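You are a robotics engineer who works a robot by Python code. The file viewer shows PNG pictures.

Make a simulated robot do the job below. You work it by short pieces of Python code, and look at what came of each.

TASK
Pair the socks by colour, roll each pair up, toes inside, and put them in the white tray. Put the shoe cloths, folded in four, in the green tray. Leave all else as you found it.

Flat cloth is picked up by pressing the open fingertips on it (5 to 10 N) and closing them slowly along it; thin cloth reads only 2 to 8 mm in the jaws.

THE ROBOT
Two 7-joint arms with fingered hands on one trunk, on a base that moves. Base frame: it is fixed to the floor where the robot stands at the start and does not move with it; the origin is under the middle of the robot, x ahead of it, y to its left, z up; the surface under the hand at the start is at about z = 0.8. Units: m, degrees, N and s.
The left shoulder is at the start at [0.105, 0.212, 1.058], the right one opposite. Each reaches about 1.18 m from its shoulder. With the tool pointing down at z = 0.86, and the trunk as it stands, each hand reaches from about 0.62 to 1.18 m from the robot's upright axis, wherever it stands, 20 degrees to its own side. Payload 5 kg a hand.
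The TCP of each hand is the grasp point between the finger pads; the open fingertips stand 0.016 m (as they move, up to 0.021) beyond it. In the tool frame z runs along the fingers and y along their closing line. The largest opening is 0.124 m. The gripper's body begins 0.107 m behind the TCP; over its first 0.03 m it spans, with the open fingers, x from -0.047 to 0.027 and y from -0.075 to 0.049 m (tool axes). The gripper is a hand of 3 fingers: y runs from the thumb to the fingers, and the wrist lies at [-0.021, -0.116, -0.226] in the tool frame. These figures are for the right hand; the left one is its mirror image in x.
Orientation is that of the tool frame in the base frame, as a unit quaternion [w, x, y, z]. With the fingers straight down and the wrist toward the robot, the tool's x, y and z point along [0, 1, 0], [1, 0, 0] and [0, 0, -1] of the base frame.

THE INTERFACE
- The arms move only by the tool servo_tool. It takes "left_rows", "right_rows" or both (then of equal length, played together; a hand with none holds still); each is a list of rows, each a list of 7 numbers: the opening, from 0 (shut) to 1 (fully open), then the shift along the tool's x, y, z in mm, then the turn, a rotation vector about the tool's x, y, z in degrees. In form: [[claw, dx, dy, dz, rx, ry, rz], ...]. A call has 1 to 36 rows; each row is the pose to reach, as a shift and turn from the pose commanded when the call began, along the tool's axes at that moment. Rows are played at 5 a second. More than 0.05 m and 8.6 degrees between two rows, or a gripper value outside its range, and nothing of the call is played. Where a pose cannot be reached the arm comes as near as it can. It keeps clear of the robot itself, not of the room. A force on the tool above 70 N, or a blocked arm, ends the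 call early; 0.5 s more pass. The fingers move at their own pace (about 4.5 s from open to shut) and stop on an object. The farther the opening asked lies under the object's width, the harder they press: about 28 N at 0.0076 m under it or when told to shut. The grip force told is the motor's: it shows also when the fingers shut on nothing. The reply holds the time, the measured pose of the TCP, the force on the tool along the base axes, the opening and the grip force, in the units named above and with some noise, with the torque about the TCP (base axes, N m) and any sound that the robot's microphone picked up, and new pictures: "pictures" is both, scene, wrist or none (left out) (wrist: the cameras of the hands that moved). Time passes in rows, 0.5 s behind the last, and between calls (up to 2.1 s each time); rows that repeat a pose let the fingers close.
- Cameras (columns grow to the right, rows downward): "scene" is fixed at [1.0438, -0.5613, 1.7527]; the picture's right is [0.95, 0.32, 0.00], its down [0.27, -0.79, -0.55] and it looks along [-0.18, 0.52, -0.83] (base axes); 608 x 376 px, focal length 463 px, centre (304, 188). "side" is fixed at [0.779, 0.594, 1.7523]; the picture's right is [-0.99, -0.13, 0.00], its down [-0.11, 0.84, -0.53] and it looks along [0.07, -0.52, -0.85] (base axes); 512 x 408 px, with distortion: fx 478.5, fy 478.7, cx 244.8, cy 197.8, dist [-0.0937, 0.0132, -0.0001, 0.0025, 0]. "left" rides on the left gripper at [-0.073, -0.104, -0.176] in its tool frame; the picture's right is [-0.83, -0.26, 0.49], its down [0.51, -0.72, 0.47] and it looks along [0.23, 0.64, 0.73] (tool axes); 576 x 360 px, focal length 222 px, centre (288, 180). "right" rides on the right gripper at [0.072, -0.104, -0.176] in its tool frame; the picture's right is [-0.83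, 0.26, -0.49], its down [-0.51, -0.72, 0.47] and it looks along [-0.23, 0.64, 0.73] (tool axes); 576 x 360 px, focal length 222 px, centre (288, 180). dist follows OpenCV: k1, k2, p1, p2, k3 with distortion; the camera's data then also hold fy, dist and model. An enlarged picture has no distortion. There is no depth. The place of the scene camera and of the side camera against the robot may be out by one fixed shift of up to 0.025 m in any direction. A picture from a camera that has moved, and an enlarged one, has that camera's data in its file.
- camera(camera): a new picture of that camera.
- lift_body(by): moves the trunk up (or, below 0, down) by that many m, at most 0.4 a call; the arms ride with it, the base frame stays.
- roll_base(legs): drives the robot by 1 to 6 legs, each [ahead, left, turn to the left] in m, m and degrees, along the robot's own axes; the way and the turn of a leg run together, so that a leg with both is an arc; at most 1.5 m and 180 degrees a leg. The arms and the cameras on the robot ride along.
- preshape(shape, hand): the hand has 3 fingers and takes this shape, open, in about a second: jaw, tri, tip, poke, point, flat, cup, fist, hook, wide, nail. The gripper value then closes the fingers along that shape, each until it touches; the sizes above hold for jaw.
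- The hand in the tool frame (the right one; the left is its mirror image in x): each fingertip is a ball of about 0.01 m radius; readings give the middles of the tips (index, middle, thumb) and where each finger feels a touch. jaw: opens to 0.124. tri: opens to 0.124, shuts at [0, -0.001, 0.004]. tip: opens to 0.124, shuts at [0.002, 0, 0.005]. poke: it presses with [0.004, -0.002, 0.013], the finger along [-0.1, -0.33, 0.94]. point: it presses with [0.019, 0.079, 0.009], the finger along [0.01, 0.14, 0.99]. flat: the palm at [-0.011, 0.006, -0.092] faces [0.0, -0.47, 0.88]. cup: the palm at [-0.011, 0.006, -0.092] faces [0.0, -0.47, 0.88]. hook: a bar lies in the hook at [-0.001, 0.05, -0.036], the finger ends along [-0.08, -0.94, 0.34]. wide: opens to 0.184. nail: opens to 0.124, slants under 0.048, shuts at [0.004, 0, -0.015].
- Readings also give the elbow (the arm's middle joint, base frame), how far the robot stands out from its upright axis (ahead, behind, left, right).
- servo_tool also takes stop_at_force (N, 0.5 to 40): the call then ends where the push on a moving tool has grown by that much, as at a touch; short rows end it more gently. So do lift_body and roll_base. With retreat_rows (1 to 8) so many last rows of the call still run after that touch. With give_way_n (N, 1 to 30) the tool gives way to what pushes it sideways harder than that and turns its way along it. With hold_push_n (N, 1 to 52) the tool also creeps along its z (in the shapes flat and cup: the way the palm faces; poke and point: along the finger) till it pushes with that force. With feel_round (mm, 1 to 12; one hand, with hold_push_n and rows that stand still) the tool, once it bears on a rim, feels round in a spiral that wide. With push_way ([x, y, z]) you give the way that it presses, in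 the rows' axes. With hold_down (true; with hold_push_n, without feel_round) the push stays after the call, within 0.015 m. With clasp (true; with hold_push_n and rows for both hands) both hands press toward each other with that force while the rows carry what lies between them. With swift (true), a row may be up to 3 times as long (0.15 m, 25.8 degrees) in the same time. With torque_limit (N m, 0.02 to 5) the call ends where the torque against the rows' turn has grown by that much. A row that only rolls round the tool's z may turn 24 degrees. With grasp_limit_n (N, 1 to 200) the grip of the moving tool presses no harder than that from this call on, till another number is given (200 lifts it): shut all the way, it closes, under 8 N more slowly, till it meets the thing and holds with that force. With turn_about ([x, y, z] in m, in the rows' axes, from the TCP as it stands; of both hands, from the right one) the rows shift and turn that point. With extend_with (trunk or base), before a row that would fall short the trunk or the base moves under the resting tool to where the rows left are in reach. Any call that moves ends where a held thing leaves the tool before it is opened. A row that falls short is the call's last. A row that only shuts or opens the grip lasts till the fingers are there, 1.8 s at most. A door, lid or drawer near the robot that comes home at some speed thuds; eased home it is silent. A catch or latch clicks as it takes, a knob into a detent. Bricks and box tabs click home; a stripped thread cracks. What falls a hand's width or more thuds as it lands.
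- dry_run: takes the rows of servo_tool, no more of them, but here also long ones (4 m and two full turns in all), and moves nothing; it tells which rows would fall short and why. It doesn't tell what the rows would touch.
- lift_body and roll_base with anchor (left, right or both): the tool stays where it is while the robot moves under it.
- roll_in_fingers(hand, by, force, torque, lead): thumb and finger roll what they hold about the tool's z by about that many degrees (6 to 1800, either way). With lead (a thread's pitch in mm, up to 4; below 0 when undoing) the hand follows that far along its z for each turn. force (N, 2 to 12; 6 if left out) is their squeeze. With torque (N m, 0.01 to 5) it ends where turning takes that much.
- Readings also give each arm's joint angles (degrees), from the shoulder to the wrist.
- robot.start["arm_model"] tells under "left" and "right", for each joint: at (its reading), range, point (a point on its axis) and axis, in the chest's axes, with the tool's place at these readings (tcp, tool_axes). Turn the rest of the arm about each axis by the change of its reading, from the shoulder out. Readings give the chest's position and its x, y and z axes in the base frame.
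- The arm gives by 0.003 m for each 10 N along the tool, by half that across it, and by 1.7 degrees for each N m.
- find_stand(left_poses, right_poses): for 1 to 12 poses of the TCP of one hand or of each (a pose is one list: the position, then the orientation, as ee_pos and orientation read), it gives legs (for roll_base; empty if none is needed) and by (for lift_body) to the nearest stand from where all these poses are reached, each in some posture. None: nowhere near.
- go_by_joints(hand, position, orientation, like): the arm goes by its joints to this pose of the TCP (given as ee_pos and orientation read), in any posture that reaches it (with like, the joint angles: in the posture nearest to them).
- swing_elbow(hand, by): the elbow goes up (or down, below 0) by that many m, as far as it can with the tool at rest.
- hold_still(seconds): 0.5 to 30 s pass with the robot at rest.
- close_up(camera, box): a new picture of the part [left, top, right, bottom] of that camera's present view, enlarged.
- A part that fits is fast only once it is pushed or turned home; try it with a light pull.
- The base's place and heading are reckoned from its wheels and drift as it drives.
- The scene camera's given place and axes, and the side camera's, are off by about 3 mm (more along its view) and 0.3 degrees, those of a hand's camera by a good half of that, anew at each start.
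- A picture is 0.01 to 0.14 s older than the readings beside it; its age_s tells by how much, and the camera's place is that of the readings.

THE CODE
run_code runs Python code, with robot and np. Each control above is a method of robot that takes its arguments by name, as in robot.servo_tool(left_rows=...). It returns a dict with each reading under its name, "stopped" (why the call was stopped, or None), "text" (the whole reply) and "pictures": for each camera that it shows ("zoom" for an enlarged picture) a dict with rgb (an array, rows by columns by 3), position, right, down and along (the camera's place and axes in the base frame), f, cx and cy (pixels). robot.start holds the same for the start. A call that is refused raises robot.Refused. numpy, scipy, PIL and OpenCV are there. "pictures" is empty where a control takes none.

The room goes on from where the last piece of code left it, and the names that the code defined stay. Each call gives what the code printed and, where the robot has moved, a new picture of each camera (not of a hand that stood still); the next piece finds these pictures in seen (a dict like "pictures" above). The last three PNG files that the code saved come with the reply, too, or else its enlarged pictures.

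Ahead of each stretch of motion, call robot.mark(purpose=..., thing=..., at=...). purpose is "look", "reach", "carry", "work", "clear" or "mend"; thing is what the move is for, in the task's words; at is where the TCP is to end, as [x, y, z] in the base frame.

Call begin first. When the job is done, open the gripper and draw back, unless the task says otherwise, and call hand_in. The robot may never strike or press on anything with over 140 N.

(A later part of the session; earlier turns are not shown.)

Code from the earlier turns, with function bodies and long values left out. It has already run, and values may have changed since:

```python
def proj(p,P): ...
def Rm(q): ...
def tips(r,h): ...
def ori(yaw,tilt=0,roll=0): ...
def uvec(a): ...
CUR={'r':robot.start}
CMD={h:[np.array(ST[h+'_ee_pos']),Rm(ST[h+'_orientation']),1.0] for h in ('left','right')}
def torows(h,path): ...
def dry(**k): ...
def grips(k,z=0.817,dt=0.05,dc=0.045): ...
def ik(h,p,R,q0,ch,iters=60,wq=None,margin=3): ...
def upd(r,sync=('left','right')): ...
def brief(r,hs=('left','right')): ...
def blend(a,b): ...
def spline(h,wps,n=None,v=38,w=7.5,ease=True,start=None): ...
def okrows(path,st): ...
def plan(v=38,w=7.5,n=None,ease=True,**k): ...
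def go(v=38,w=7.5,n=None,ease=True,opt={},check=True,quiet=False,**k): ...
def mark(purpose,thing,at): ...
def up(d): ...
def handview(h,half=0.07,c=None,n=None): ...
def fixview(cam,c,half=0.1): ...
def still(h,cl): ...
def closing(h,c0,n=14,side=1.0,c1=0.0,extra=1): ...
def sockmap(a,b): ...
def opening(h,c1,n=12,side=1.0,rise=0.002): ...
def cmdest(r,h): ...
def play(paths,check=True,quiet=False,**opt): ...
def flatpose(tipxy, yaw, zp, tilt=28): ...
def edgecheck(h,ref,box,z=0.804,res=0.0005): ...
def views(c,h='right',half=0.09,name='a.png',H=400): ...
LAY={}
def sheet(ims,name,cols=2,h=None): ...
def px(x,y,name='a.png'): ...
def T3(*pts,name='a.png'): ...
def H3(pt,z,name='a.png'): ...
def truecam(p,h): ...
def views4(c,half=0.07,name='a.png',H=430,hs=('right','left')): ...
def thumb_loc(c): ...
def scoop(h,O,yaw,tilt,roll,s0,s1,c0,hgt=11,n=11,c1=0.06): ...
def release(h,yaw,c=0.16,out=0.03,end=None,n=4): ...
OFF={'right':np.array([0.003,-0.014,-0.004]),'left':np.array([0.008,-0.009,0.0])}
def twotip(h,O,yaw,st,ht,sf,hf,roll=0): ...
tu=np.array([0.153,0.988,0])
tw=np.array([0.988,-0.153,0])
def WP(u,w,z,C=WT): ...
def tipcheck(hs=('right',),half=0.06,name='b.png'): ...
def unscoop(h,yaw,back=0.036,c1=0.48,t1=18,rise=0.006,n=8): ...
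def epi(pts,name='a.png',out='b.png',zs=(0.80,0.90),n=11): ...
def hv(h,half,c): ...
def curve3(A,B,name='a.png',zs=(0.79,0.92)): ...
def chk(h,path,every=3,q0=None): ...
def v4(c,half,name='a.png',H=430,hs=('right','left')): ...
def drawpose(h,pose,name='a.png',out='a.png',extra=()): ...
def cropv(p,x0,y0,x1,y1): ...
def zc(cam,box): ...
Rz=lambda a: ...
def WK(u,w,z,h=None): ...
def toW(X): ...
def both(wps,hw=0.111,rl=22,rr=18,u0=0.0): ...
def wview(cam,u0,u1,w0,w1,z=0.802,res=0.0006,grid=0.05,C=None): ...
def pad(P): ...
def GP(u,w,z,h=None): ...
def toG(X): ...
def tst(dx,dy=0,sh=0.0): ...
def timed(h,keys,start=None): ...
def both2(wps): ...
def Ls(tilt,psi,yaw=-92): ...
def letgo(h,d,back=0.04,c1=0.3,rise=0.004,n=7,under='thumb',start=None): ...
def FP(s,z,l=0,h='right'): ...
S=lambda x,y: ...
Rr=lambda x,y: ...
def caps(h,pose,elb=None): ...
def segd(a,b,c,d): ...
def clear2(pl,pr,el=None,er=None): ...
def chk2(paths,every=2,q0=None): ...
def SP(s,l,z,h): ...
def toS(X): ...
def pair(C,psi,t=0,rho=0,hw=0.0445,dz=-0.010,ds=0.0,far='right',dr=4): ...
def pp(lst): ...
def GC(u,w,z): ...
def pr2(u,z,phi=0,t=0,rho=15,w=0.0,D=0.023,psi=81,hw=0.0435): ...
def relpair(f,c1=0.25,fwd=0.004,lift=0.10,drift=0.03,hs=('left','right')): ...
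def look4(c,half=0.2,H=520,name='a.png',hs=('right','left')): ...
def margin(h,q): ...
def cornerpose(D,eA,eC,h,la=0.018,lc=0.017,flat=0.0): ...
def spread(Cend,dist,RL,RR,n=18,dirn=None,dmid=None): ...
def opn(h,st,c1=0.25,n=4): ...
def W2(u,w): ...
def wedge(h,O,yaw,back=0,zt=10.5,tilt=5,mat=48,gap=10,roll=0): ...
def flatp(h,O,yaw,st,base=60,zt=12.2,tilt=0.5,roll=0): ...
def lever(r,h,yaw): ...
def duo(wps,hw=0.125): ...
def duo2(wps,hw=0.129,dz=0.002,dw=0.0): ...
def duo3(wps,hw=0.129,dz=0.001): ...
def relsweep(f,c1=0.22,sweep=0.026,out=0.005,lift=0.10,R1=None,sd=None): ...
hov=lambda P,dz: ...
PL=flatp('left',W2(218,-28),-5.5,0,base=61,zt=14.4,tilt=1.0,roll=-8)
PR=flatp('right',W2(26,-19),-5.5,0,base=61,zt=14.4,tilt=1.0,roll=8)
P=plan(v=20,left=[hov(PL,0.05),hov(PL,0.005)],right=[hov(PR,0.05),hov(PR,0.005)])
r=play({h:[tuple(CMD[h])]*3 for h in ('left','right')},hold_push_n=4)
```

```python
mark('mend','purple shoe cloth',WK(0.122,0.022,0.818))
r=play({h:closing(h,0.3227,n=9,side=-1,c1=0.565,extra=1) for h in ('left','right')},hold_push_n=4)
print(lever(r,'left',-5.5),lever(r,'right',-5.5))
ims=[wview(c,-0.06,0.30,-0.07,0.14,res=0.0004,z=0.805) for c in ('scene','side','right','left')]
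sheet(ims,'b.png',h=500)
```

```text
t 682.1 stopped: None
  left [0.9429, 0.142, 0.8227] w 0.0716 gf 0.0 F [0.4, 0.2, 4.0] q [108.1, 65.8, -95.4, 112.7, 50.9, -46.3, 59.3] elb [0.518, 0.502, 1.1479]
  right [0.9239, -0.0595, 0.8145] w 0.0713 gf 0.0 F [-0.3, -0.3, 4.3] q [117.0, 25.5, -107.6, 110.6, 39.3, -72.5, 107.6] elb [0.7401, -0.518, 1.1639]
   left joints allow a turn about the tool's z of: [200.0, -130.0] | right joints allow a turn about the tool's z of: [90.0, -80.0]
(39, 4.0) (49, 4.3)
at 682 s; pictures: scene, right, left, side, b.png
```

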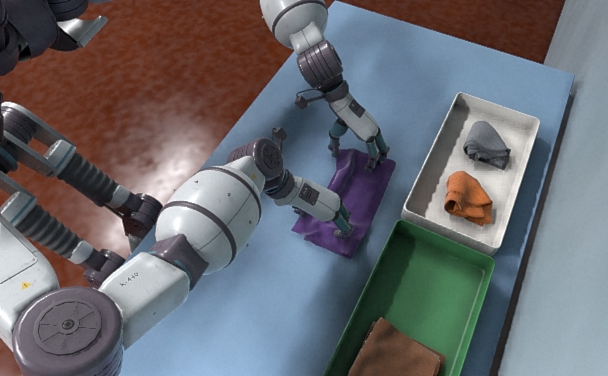

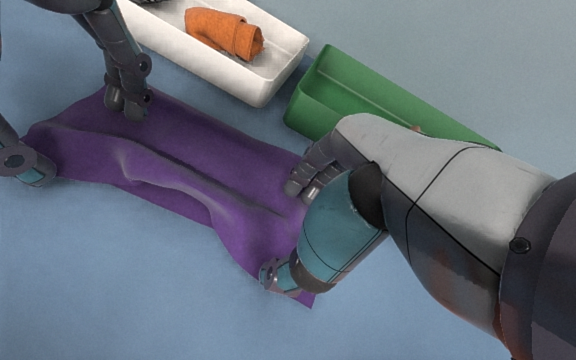

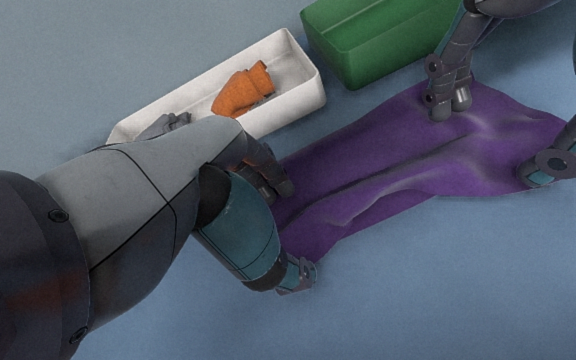

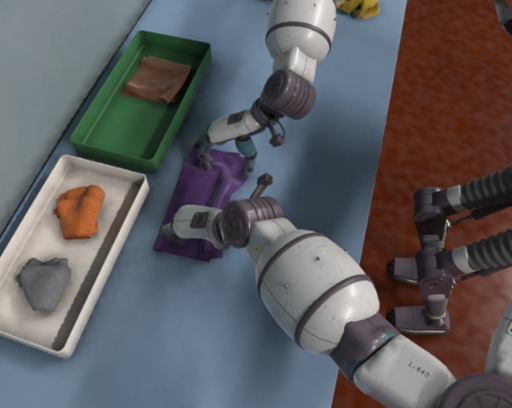

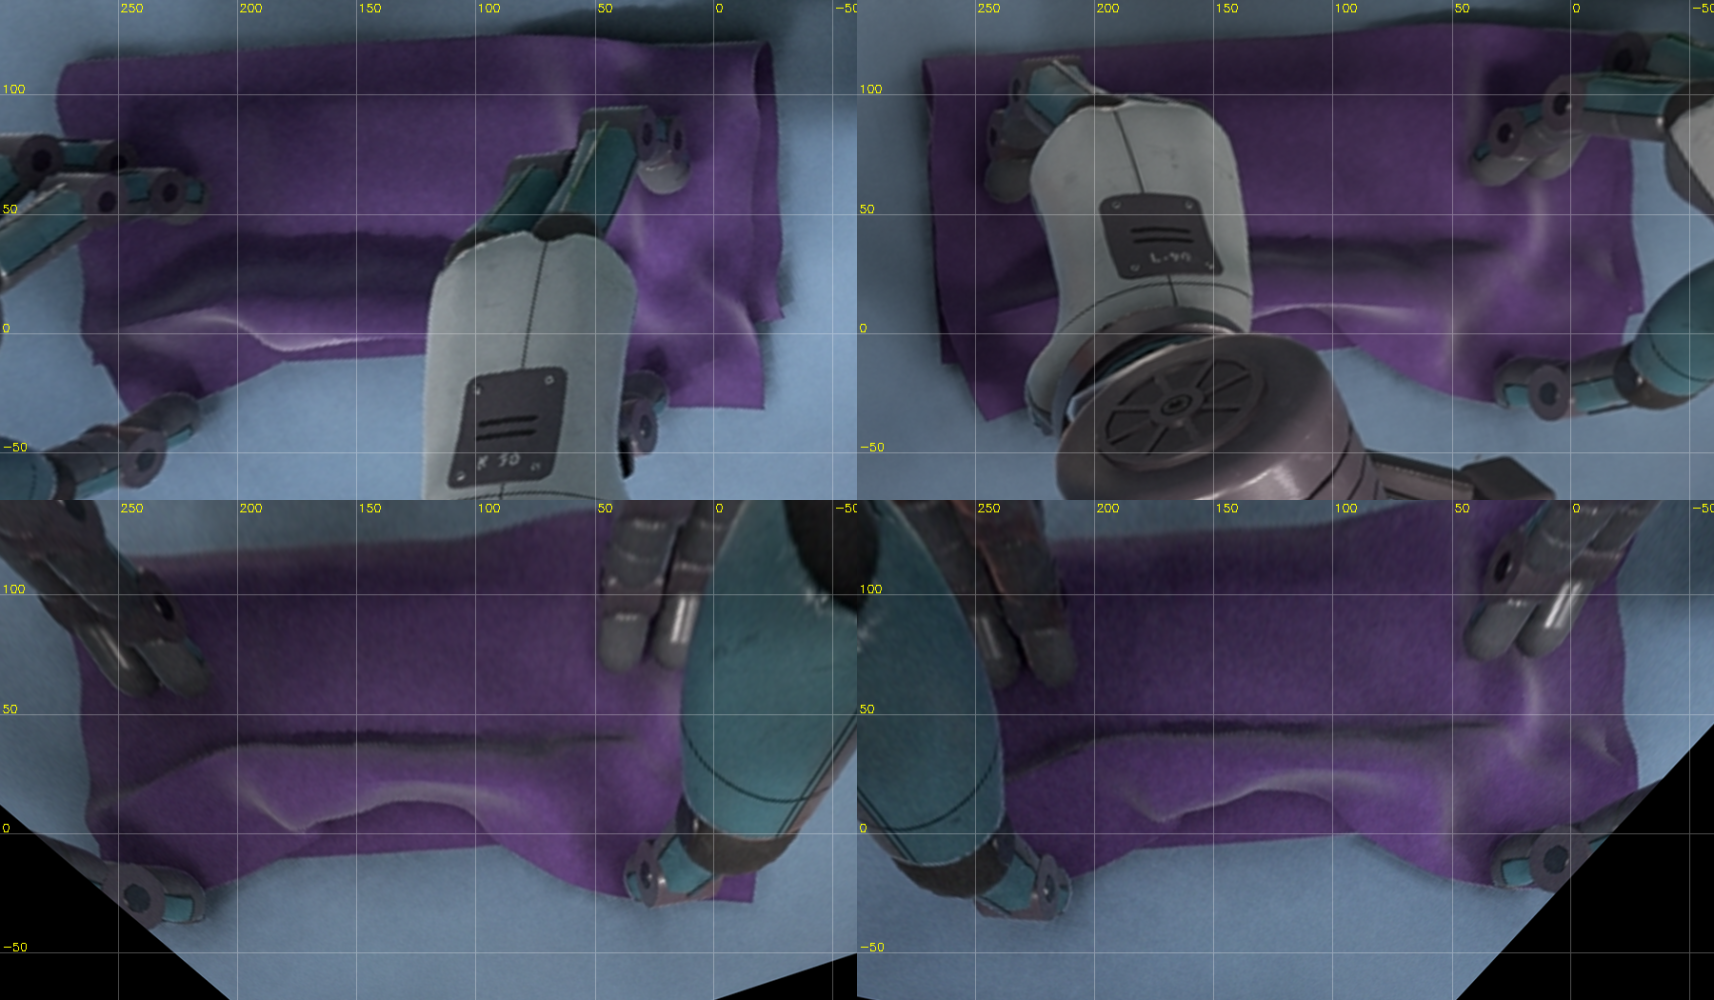

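```python
HL=flatp('left',W2(138,-1),-95.5,0,base=58,zt=12.2,tilt=14,roll=5)
HR=flatp('right',W2(55,84),84.5,0,base=142,zt=14.4,tilt=-0.3,roll=2)
print(toW(HL[0]-OFF['left']),toW(HR[0]-OFF['right']),HL[2],HR[2])
l0,r0=CMD['left'],CMD['right']
P={'left':timed('left',[(3,l0[0]+up(0.03)+tu*0.003,l0[1],0.565),(9,WK(0.215,-0.02,0.90,'left'),ori(-48,6,0),0.45),(14,WK(0.145,-0.015,0.885,'left'),ori(-88,12,4),0.32),(17,HL[0]+up(0.045),HL[1],HL[2])]),
   'right':timed('right',[(3,r0[0]+up(0.03)-tu*0.003,r0[1],0.6),(9,WK(0.035,0.07,0.90,'right'),ori(38,0,6),0.78),(14,WK(0.10,0.088,0.885,'right'),ori(76,0,3),0.93),(17,HR[0]+up(0.045),HR[1],HR[2])])}
chk2(P,every=2)
```

```text
[109.9   0.3  19.6] [125.9  80.   15.5] 0.31188006069875324 0.9758221489853516
0 (np.float64(0.056), 8, 8) {'left': (0, 0, 112), 'right': (0, 0, 110)}
2 (np.float64(0.061), 8, 8) {'left': (0, 0, 113), 'right': (0, 0, 111)}
4 (np.float64(0.108), 8, 8) {'left': (0, 0, 113), 'right': (0, 0, 110)}
6 (np.float64(0.1), 3, 3) {'left': (0, 0, 114), 'right': (0, 0, 106)}
8 (np.float64(0.097), 3, 3) {'left': (0, 0, 112), 'right': (0, 0, 101)}
10 (np.float64(0.065), 5, 3) {'left': (0, 0, 108), 'right': (0, 0, 93)}
12 (np.float64(0.049), 5, 3) {'left': (0, 0, 104), 'right': (0, 0, 85)}
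14 (np.float64(0.037), 6, 3) {'left': (0, 0, 101), 'right': (0, 0, 79)}
16 (np.float64(0.015), 6, 6) {'left': (0, 0, 97), 'right': (0, 0, 76)}
{'left': array([106.,  57., -88.,  98., 128., -53., -74.]), 'right': array([116.,  17., -98.,  76., 110., -49., -34.])}
at 682 s; pictures: none, as the robot has not moved
```

```python
HL=flatp('left',W2(138,-1),-95.5,0,base=58,zt=12.2,tilt=12,roll=9)
HR=flatp('right',W2(55,85),84.5,0,base=142,zt=14.4,tilt=-0.2,roll=2)
P={'left':timed('left',[(3,l0[0]+up(0.03)+tu*0.003,l0[1],0.565),(9,WK(0.215,-0.02,0.90,'left'),ori(-48,6,0),0.45),(14,WK(0.145,-0.015,0.885,'left'),ori(-88,11,7),0.32),(17,HL[0]+up(0.045),HL[1],HL[2])]),
   'right':timed('right',[(3,r0[0]+up(0.03)-tu*0.003,r0[1],0.6),(9,WK(0.035,0.07,0.90,'right'),ori(38,0,6),0.78),(14,WK(0.10,0.088,0.885,'right'),ori(76,0,3),0.93),(17,HR[0]+up(0.045),HR[1],HR[2])])}
q=chk2(P,every=4)
chk2({'left':[hov(HL,0.02),HL,HL,HL],'right':[hov(HR,0.03),hov(HR,0.02),HR,(HR[0]+tw*0.028,HR[1],HR[2])]},every=1,q0=q)
```

```text
0 (np.float64(0.056), 8, 8) {'left': (0, 0, 112), 'right': (0, 0, 110)}
4 (np.float64(0.108), 8, 8) {'left': (0, 0, 113), 'right': (0, 0, 110)}
8 (np.float64(0.097), 3, 3) {'left': (0, 0, 112), 'right': (0, 0, 101)}
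12 (np.float64(0.051), 5, 3) {'left': (0, 0, 106), 'right': (0, 0, 85)}
16 (np.float64(0.025), 6, 6) {'left': (0, 0, 101), 'right': (0, 0, 75)}
{'left': array([107.,  58., -88., 101., 124., -50., -73.]), 'right': array([116.,  17., -98.,  76., 110., -49., -34.])}
0 (np.float64(0.025), 6, 6) {'left': (0, 0, 100), 'right': (0, 0, 75)}
1 (np.float64(0.026), 6, 6) {'left': (0, 0, 99), 'right': (0, 0, 75)}
2 (np.float64(0.025), 6, 6) {'left': (0, 0, 99), 'right': (0, 0, 74)}
3 (np.float64(0.053), 6, 6) {'left': (0, 0, 99), 'right': (0, 0, 68)}
{'left': array([103.,  57., -89.,  99., 123., -47., -77.]), 'right': array([112.,  14., -97.,  68., 111., -49., -40.])}
at 682 s; pictures: none, as the robot has not moved
```

```python
mark('mend','purple shoe cloth',WK(0.12,0.04,0.86))
r=play(P)
ims=[wview(c,-0.06,0.30,-0.07,0.15,res=0.0004,z=0.803) for c in ('scene','side','right','left')]
sheet(ims,'b.png',h=500)
```

```text
t 686.0 stopped: None
  left [0.909, 0.0347, 0.8653] w 0.0378 gf 0.1 F [0.0, -0.4, 0.1] q [105.6, 58.4, -87.1, 101.4, 122.5, -49.8, -72.3] elb [0.5681, 0.4688, 1.1291]
  right [0.9936, 0.0277, 0.8569] w 0.1159 gf 0.1 F [0.2, -0.3, -0.2] q [115.3, 16.9, -96.9, 76.1, 108.9, -49.4, -33.5] elb [0.761, -0.448, 1.1539]
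   left joints allow a turn about the tool's z of: [140.0, -30.0] | right joints allow a turn about the tool's z of: [90.0, -100.0]
at 686 s; pictures: scene, right, left, side, b.png
```

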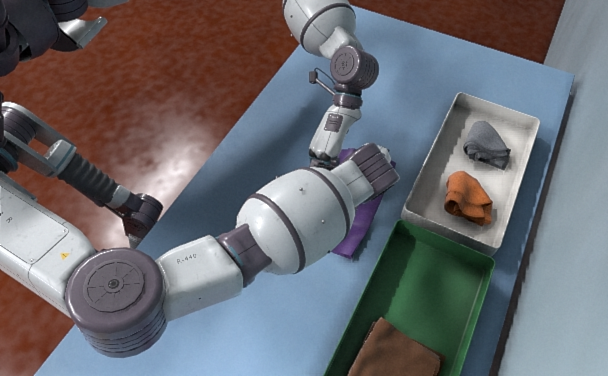

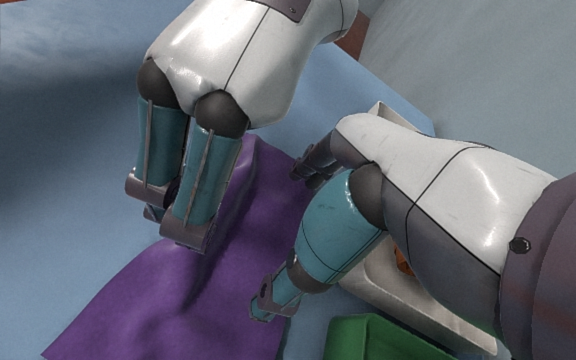

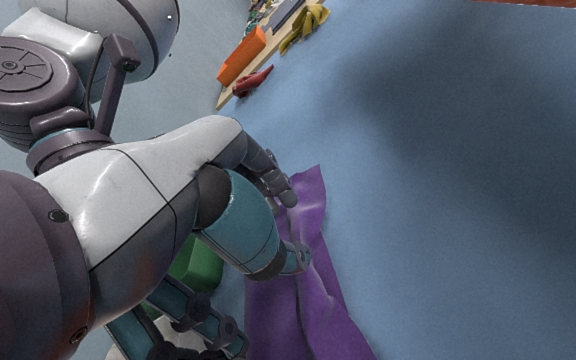

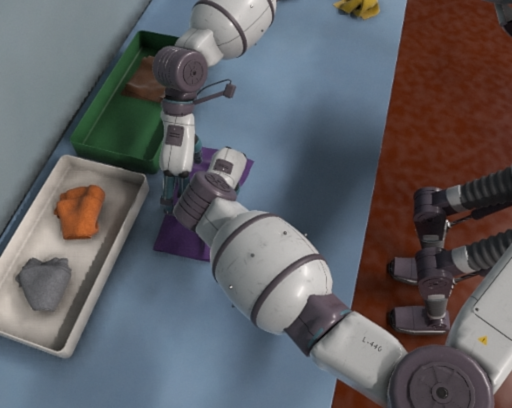

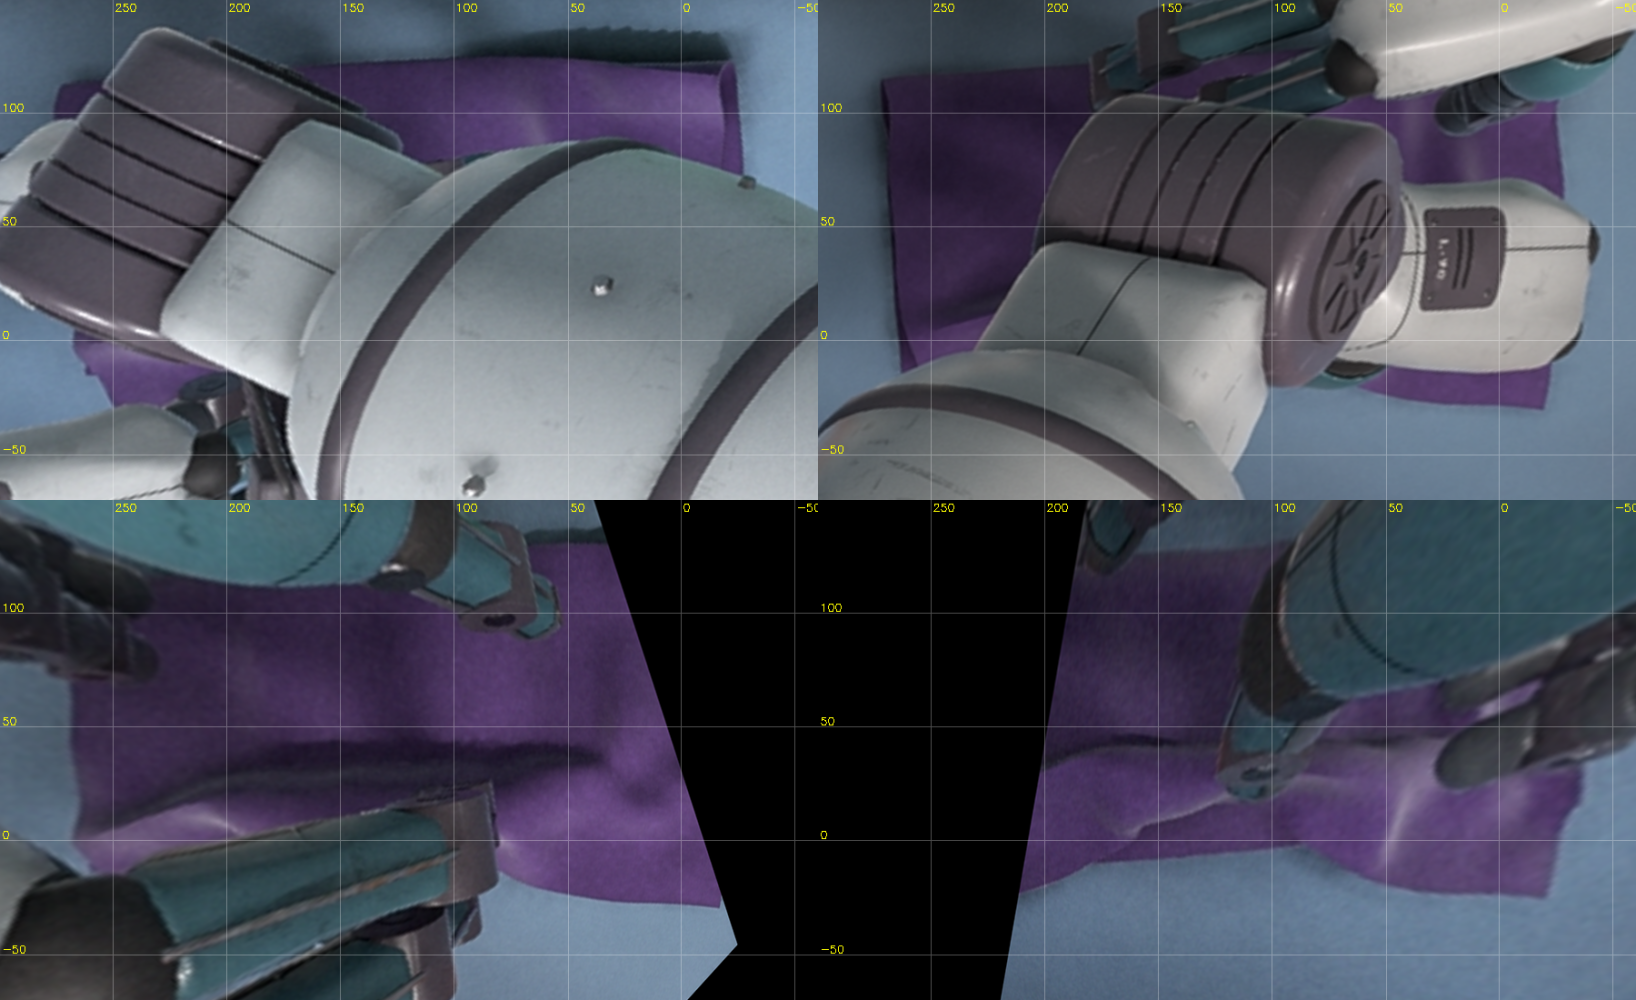

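```python
HL=flatp('left',W2(127,3),-95.5,0,base=58,zt=12.2,tilt=13,roll=9)
sh=lambda P,v:(P[0]+v,P[1],P[2])
P=plan(n=8,left=[sh(HL,up(0.02)-tw*0.013),sh(HL,up(0.007)-tw*0.008),hov(HL,0.004)],right=[hov(HR,0.025),hov(HR,0.008)])
r=play(P)
r=play({'left':[tuple(CMD['left'])]*4},hold_push_n=8,hold_down=True)
print(lever(r,'left',-95.5))
r=play({'right':[hov(HR,0.003)]*4},hold_push_n=2.5)
print(lever(r,'right',84.5)); brief(r)
v4(WK(0.125,0.03,0.81),0.12)
```

```text
t 687.8 stopped: None
  left [0.9102, 0.023, 0.8272] w 0.0378 gf 0.0 F [-0.7, 0.0, 2.4] q [102.5, 56.4, -87.8, 99.3, 123.3, -47.5, -75.8] elb [0.5759, 0.459, 1.1118]
  right [0.9927, 0.028, 0.8206] w 0.1159 gf 0.0 F [0.1, -0.1, 0.1] q [112.9, 16.2, -98.0, 74.6, 108.4, -47.4, -35.0] elb [0.76, -0.442, 1.1362]
   left_touch: [-, -, [-0.0061, -0.0339, 0.0164]] | left joints allow a turn about the tool's z of: [140.0, -30.0] | right joints allow a turn about the tool's z of: [80.0, -90.0]
t 688.9 stopped: None
  left [0.9108, 0.0223, 0.8263] w 0.0397 gf 0.1 F [-1.9, 1.1, 7.6] q [102.5, 56.3, -87.9, 99.2, 122.8, -47.5, -75.4] elb [0.577, 0.4589, 1.1109]
   left_mean force: [-1.52, 0.73, 5.68] | left_still pressing with: 8 | left_touch: [-, -, [-0.0052, -0.0334, 0.0157]] | right_mean force: [-0.05, -0.14, 0.12] | left joints allow a turn about the tool's z of: [140.0, -30.0]
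(-32, 7.6)
t 690.1 stopped: None
  right [0.9938, 0.0277, 0.8129] w 0.1159 gf 0.1 F [0.0, 0.1, 0.7] q [112.2, 16.1, -97.9, 74.0, 108.1, -47.2, -35.7] elb [0.7591, -0.4413, 1.1301]
   left_mean force: [-2.64, 0.25, 8.86] | left_still pressing with: 8 | left_touch: [-, -, [-0.0054, -0.0338, 0.0157]] | right_mean force: [-0.06, -0.18, 0.12] | right joints allow a turn about the tool's z of: [80.0, -90.0]
(85, 0.7)
t 690.1 stopped: None
  left [0.9106, 0.0225, 0.8263] w 0.0394 gf 0.1 F [-2.6, -0.3, 7.5] q [102.5, 56.4, -87.9, 99.4, 122.6, -47.3, -75.3] elb [0.576, 0.4591, 1.1109]
  right [0.9938, 0.0277, 0.8129] w 0.1159 gf 0.1 F [0.0, 0.1, 0.7] q [112.2, 16.1, -97.9, 74.0, 108.1, -47.2, -35.7] elb [0.7591, -0.4413, 1.1301]
   left_mean force: [-2.64, 0.25, 8.86] | left_still pressing with: 8 | left_touch: [-, -, [-0.0054, -0.0338, 0.0157]] | right_mean force: [-0.06, -0.18, 0.12] | right joints allow a turn about the tool's z of: [80.0, -90.0]
at 690 s; pictures: scene, right, left, side, a.png
```

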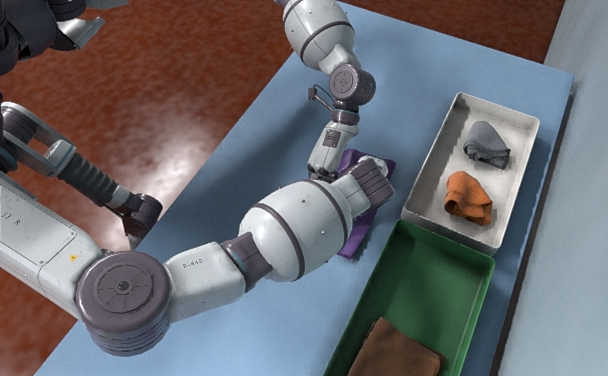

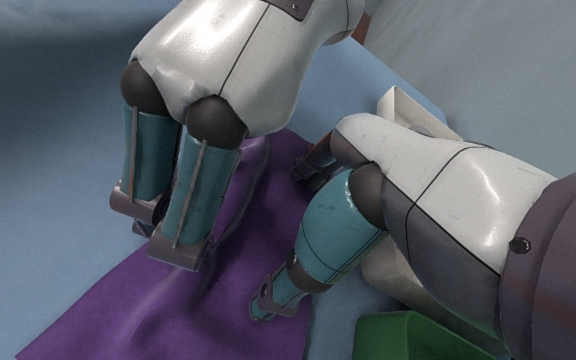

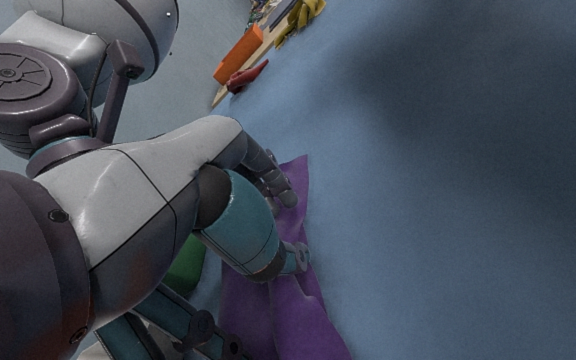

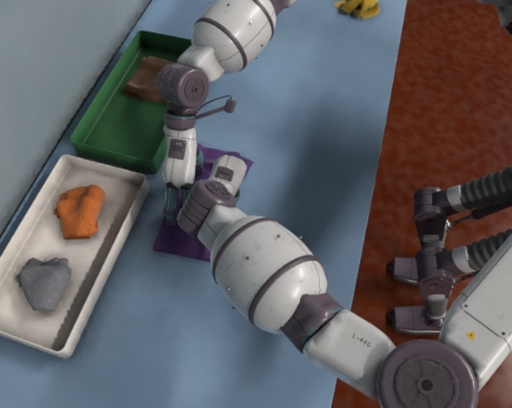

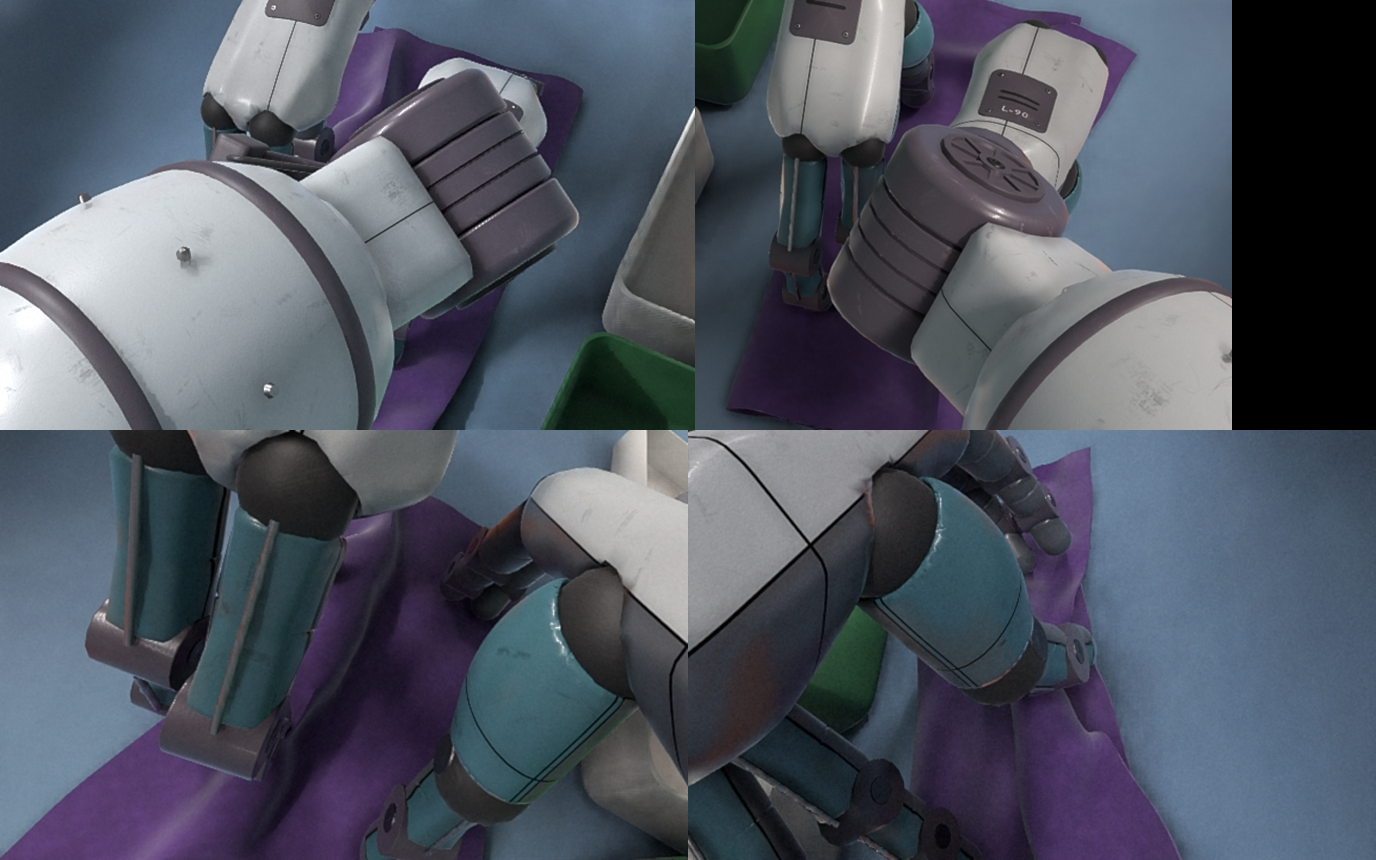

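```python
tp=tips(CUR['r'],'left'); print([toW(t-OFF['left']) for t in tp])
V=[hv('left',0.04,tp[2]-OFF['left']),hv('right',0.05,tp[2]-OFF['left'])]
sheet(V,'a.png',h=600)
```

```text
[array([68.1, -1. , 24. ]), array([70.1, 21.2, 26.4]), array([126.2,   2.5,  13.9])]
at 690 s; pictures: a.png
```

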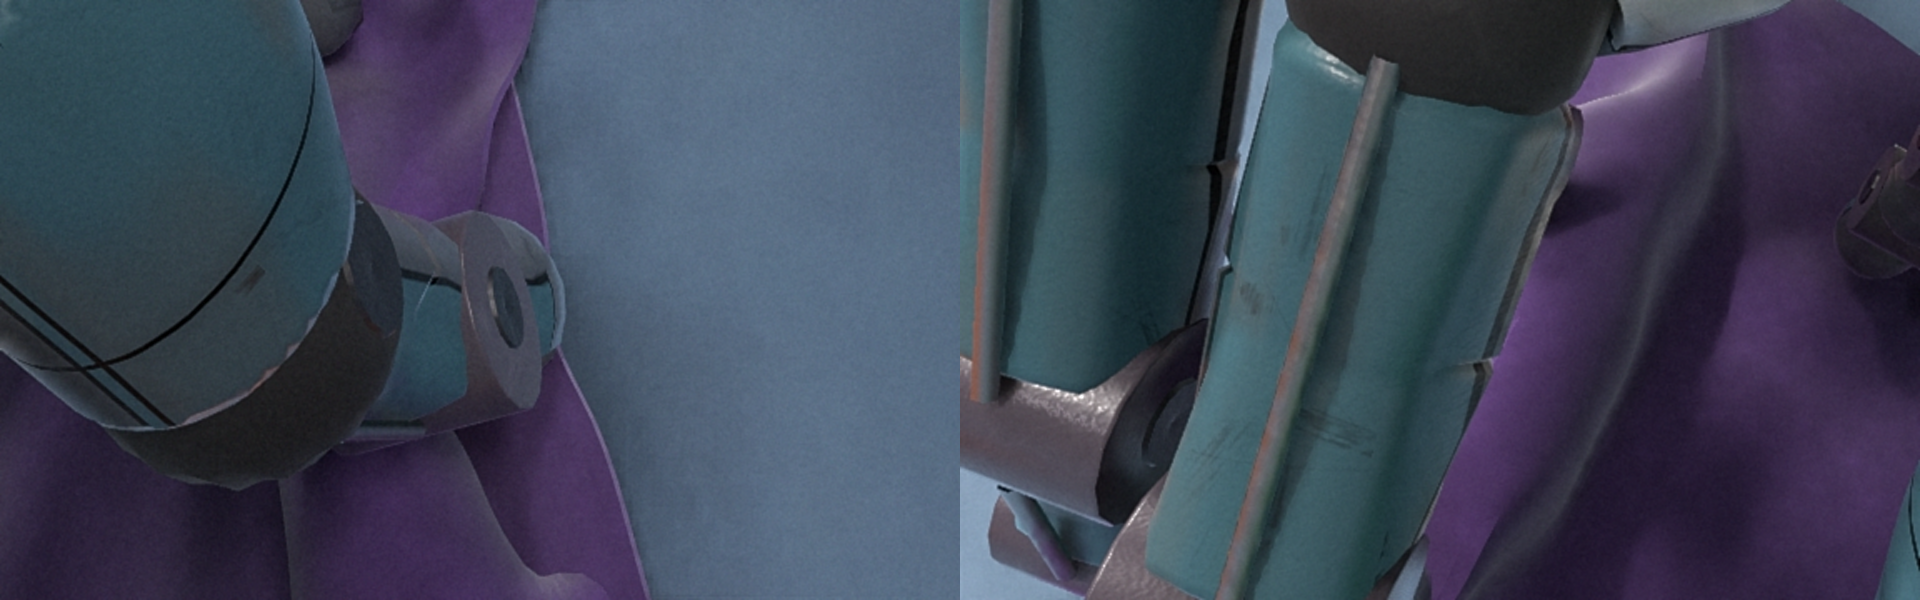

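```python
r=CUR['r']; Rl=Rm(r['left_orientation']); pl=np.array(r['left_ee_pos'])-OFF['left']
cp=pl+Rl@np.array([-0.0054,-0.0338,0.0157]); print(toW(cp))
p,x0,y0,s,w_,h_=LAY['a.png'][0]
u,v,d=proj(p,cp); print(u*s,v*s)
for pt in [(512,85),(545,235),(560,350),(610,470),(648,595)]: print(pt,toW(H3(pt,cp[2]+0.002)))
```

```text
[ 1.275e+02 -1.000e+00  1.000e-01]
564.5170675930716 336.18234948238154
(512, 85) [85.4 -0.5  2.1]
(545, 235) [113.   -1.8   2.1]
(560, 350) [130.3  -1.2   2.1]
(610, 470) [148.2  -5.5   2.1]
(648, 595) [163.4  -7.6   2.1]
at 690 s; pictures: none, as the robot has not moved
```

```python
p,R,c=CMD['left']; pm=np.array(CUR['r']['left_ee_pos'])
r=play({'left':[(pm+up(0.005),R,c),(pm+up(0.006)+tw*0.003,R,c),(pm+up(0.005)+tw*0.006,R,c),(pm+up(0.002)+tw*0.006,R,c)]})
r=play({'left':[tuple(CMD['left'])]*3},hold_push_n=8,hold_down=True)
tp=tips(CUR['r'],'left'); print([toW(t-OFF['left']) for t in tp])
V=[hv('left',0.04,tp[2]-OFF['left']),hv('right',0.1,WK(0.12,0.07,0.81))]
sheet(V,'a.png',h=600)
```

```text
t 691.2 stopped: None
  left [0.9159, 0.0219, 0.828] w 0.0378 gf 0.0 F [0.0, 0.0, 0.2] q [102.0, 55.9, -87.0, 98.5, 123.1, -47.9, -75.9] elb [0.5781, 0.4568, 1.1092]
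   left joints allow a turn about the tool's z of: [130.0, -30.0]
t 692.3 stopped: None
  left [0.9176, 0.0211, 0.8262] w 0.0409 gf 0.4 F [-0.4, 1.6, 5.8] q [102.1, 55.7, -87.1, 98.3, 122.5, -47.8, -75.5] elb [0.5801, 0.455, 1.1081]
   left_mean force: [-0.58, 1.34, 5.87] | left_still pressing with: 8 | left_touch: [-, -, [-0.0037, -0.0344, 0.016]] | right_mean force: [0.2, 0.07, 0.87] | left joints allow a turn about the tool's z of: [130.0, -30.0]
[array([67.8,  6.1, 23.9]), array([69.7, 28.3, 26.3]), array([126.5,   8.8,  13.6])]
at 692 s; pictures: scene, left, side, a.png
```

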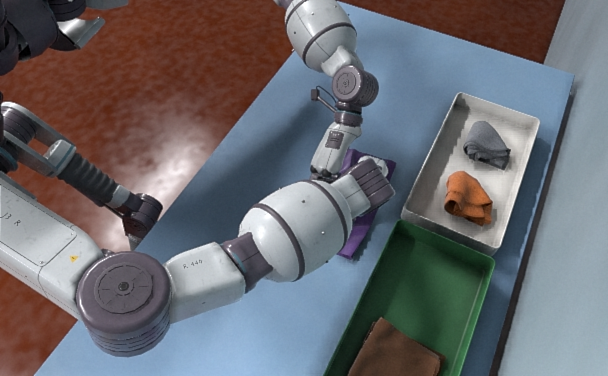

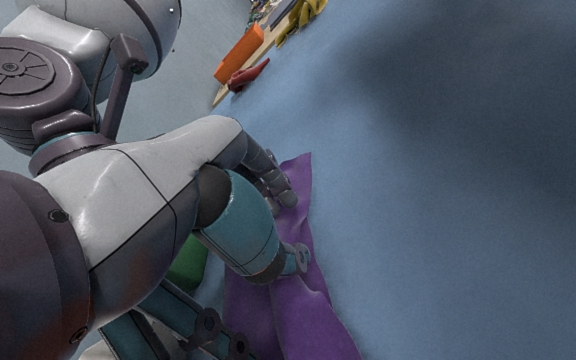

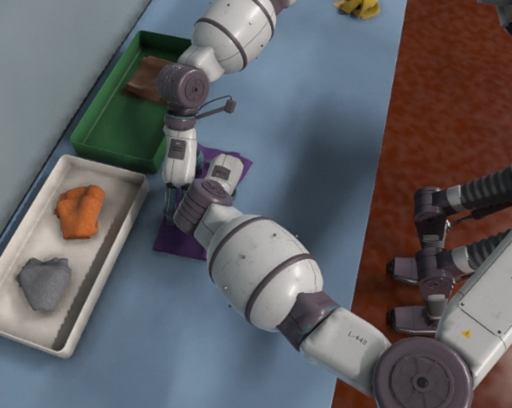

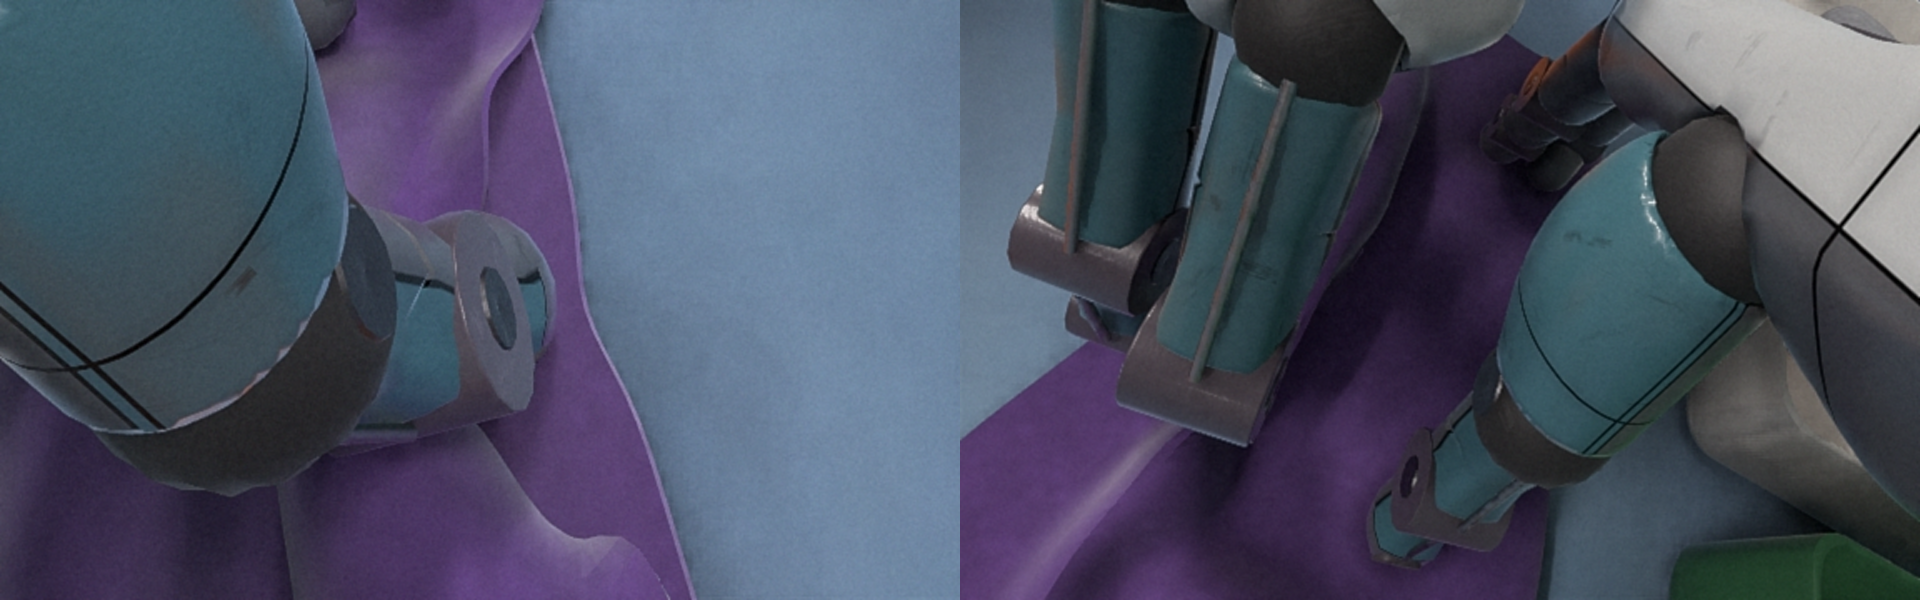

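```python
p,R,c=CMD['right']; d=uvec(-5.5)
rows=[(p,R,c)]*2+[(p+d*0.029*k,R,c) for k in (0.08,0.2,0.35,0.5,0.65,0.8,0.92,1.0)]
r=play({'right':rows},hold_push_n=3)
print(lever(r,'right',84.5))
ims=[wview(c,-0.06,0.30,-0.07,0.15,res=0.0004,z=0.803) for c in ('scene','side','right','left')]
sheet(ims,'b.png',h=500)
```

```text
t 694.8 stopped: None
  right [1.0212, 0.0258, 0.8118] w 0.1153 gf 0.0 F [-1.5, -0.8, 3.1] q [110.8, 14.2, -95.5, 68.0, 109.5, -49.7, -40.6] elb [0.761, -0.4261, 1.1189]
   left_still pressing with: 8 | left_touch: [-, -, [-0.0053, -0.0317, 0.0162]] | right joints allow a turn about the tool's z of: [80.0, -60.0]
(103, 3.1)
at 695 s; pictures: scene, right, left, side, b.png
```

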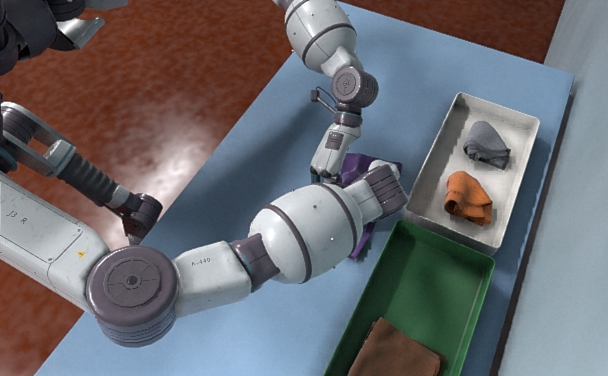

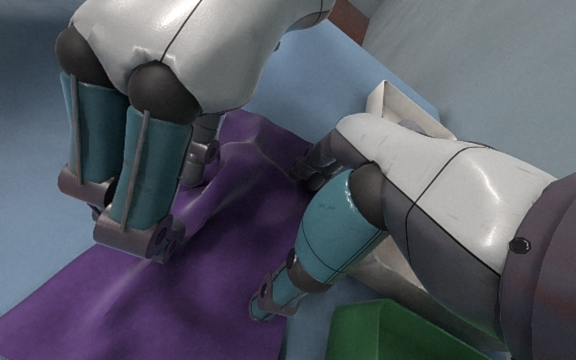

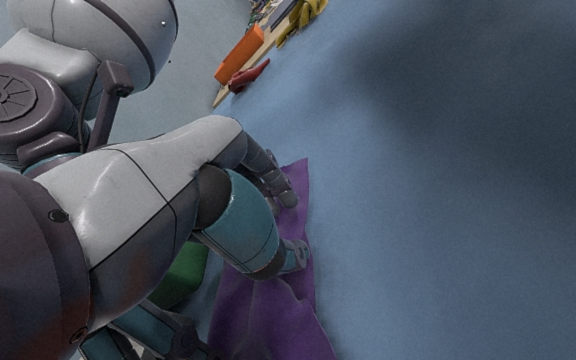

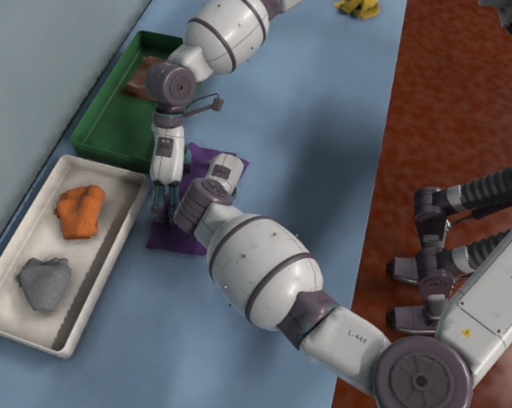

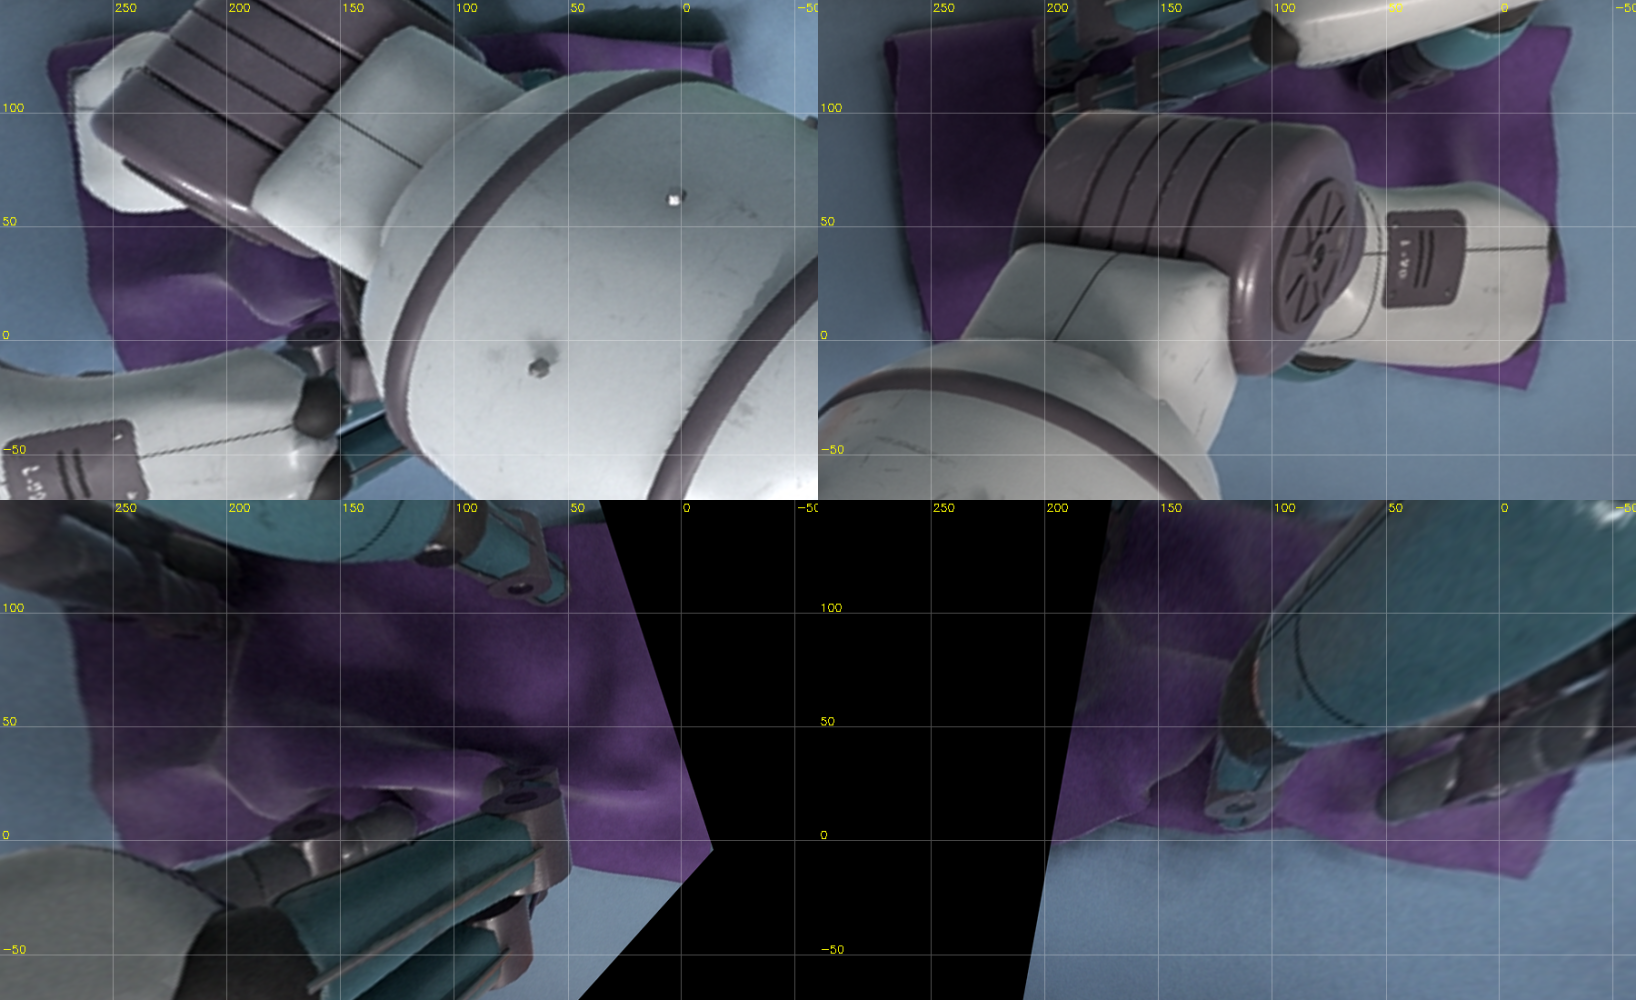

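```python
l0=[np.array(CUR['r']['left_ee_pos']),CMD['left'][1],CMD['left'][2]]; r0=CMD['right']
CMD['left']=list(l0)
P={'left':timed('left',[(3,l0[0]+up(0.03)-tw*0.004,l0[1],0.33),(11,WK(0.0,0.012,0.895,'left'),ori(-97,2,5),0.48)]),
   'right':timed('right',[(3,r0[0]+up(0.03),r0[1],0.92),(11,WK(0.0,0.105,0.895,'right'),ori(83,0,2),0.5)])}
chk2(P,every=3)
mark('reach','purple shoe cloth',WK(0.0,0.06,0.895))
r=play(P)
ims=[wview(c,-0.07,0.29,-0.06,0.16,res=0.0004,z=0.803) for c in ('scene','side','right','left')]
sheet(ims,'b.png',h=500)
```

```text
0 (np.float64(0.044), 6, 6) {'left': (0, 0, 98), 'right': (0, 0, 68)}
3 (np.float64(0.047), 6, 6) {'left': (0, 0, 100), 'right': (0, 0, 70)}
6 (np.float64(0.038), 6, 6) {'left': (0, 0, 102), 'right': (0, 0, 77)}
9 (np.float64(0.029), 6, 6) {'left': (0, 0, 102), 'right': (0, 0, 83)}
10 (np.float64(0.028), 6, 6) {'left': (0, 0, 102), 'right': (0, 0, 83)}
{'left': array([115.,  46., -93., 102., 111., -53., -51.]), 'right': array([116.,  30., -94.,  84., 111., -53., -38.])}
t 697.5 stopped: None
  left [0.904, -0.0741, 0.893] w 0.0583 gf 0.0 F [0.1, -0.4, 0.1] q [114.5, 45.7, -92.5, 102.6, 110.5, -53.1, -51.0] elb [0.6531, 0.3982, 1.1609]
  right [0.9991, -0.1004, 0.8907] w 0.0778 gf 0.1 F [0.1, 0.0, -0.1] q [116.1, 30.2, -93.9, 83.8, 110.5, -53.1, -37.4] elb [0.7262, -0.553, 1.1652]
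   left joints allow a turn about the tool's z of: [100.0, -180.0] | right joints allow a turn about the tool's z of: [80.0, -140.0]
at 698 s; pictures: scene, right, left, side, b.png
```

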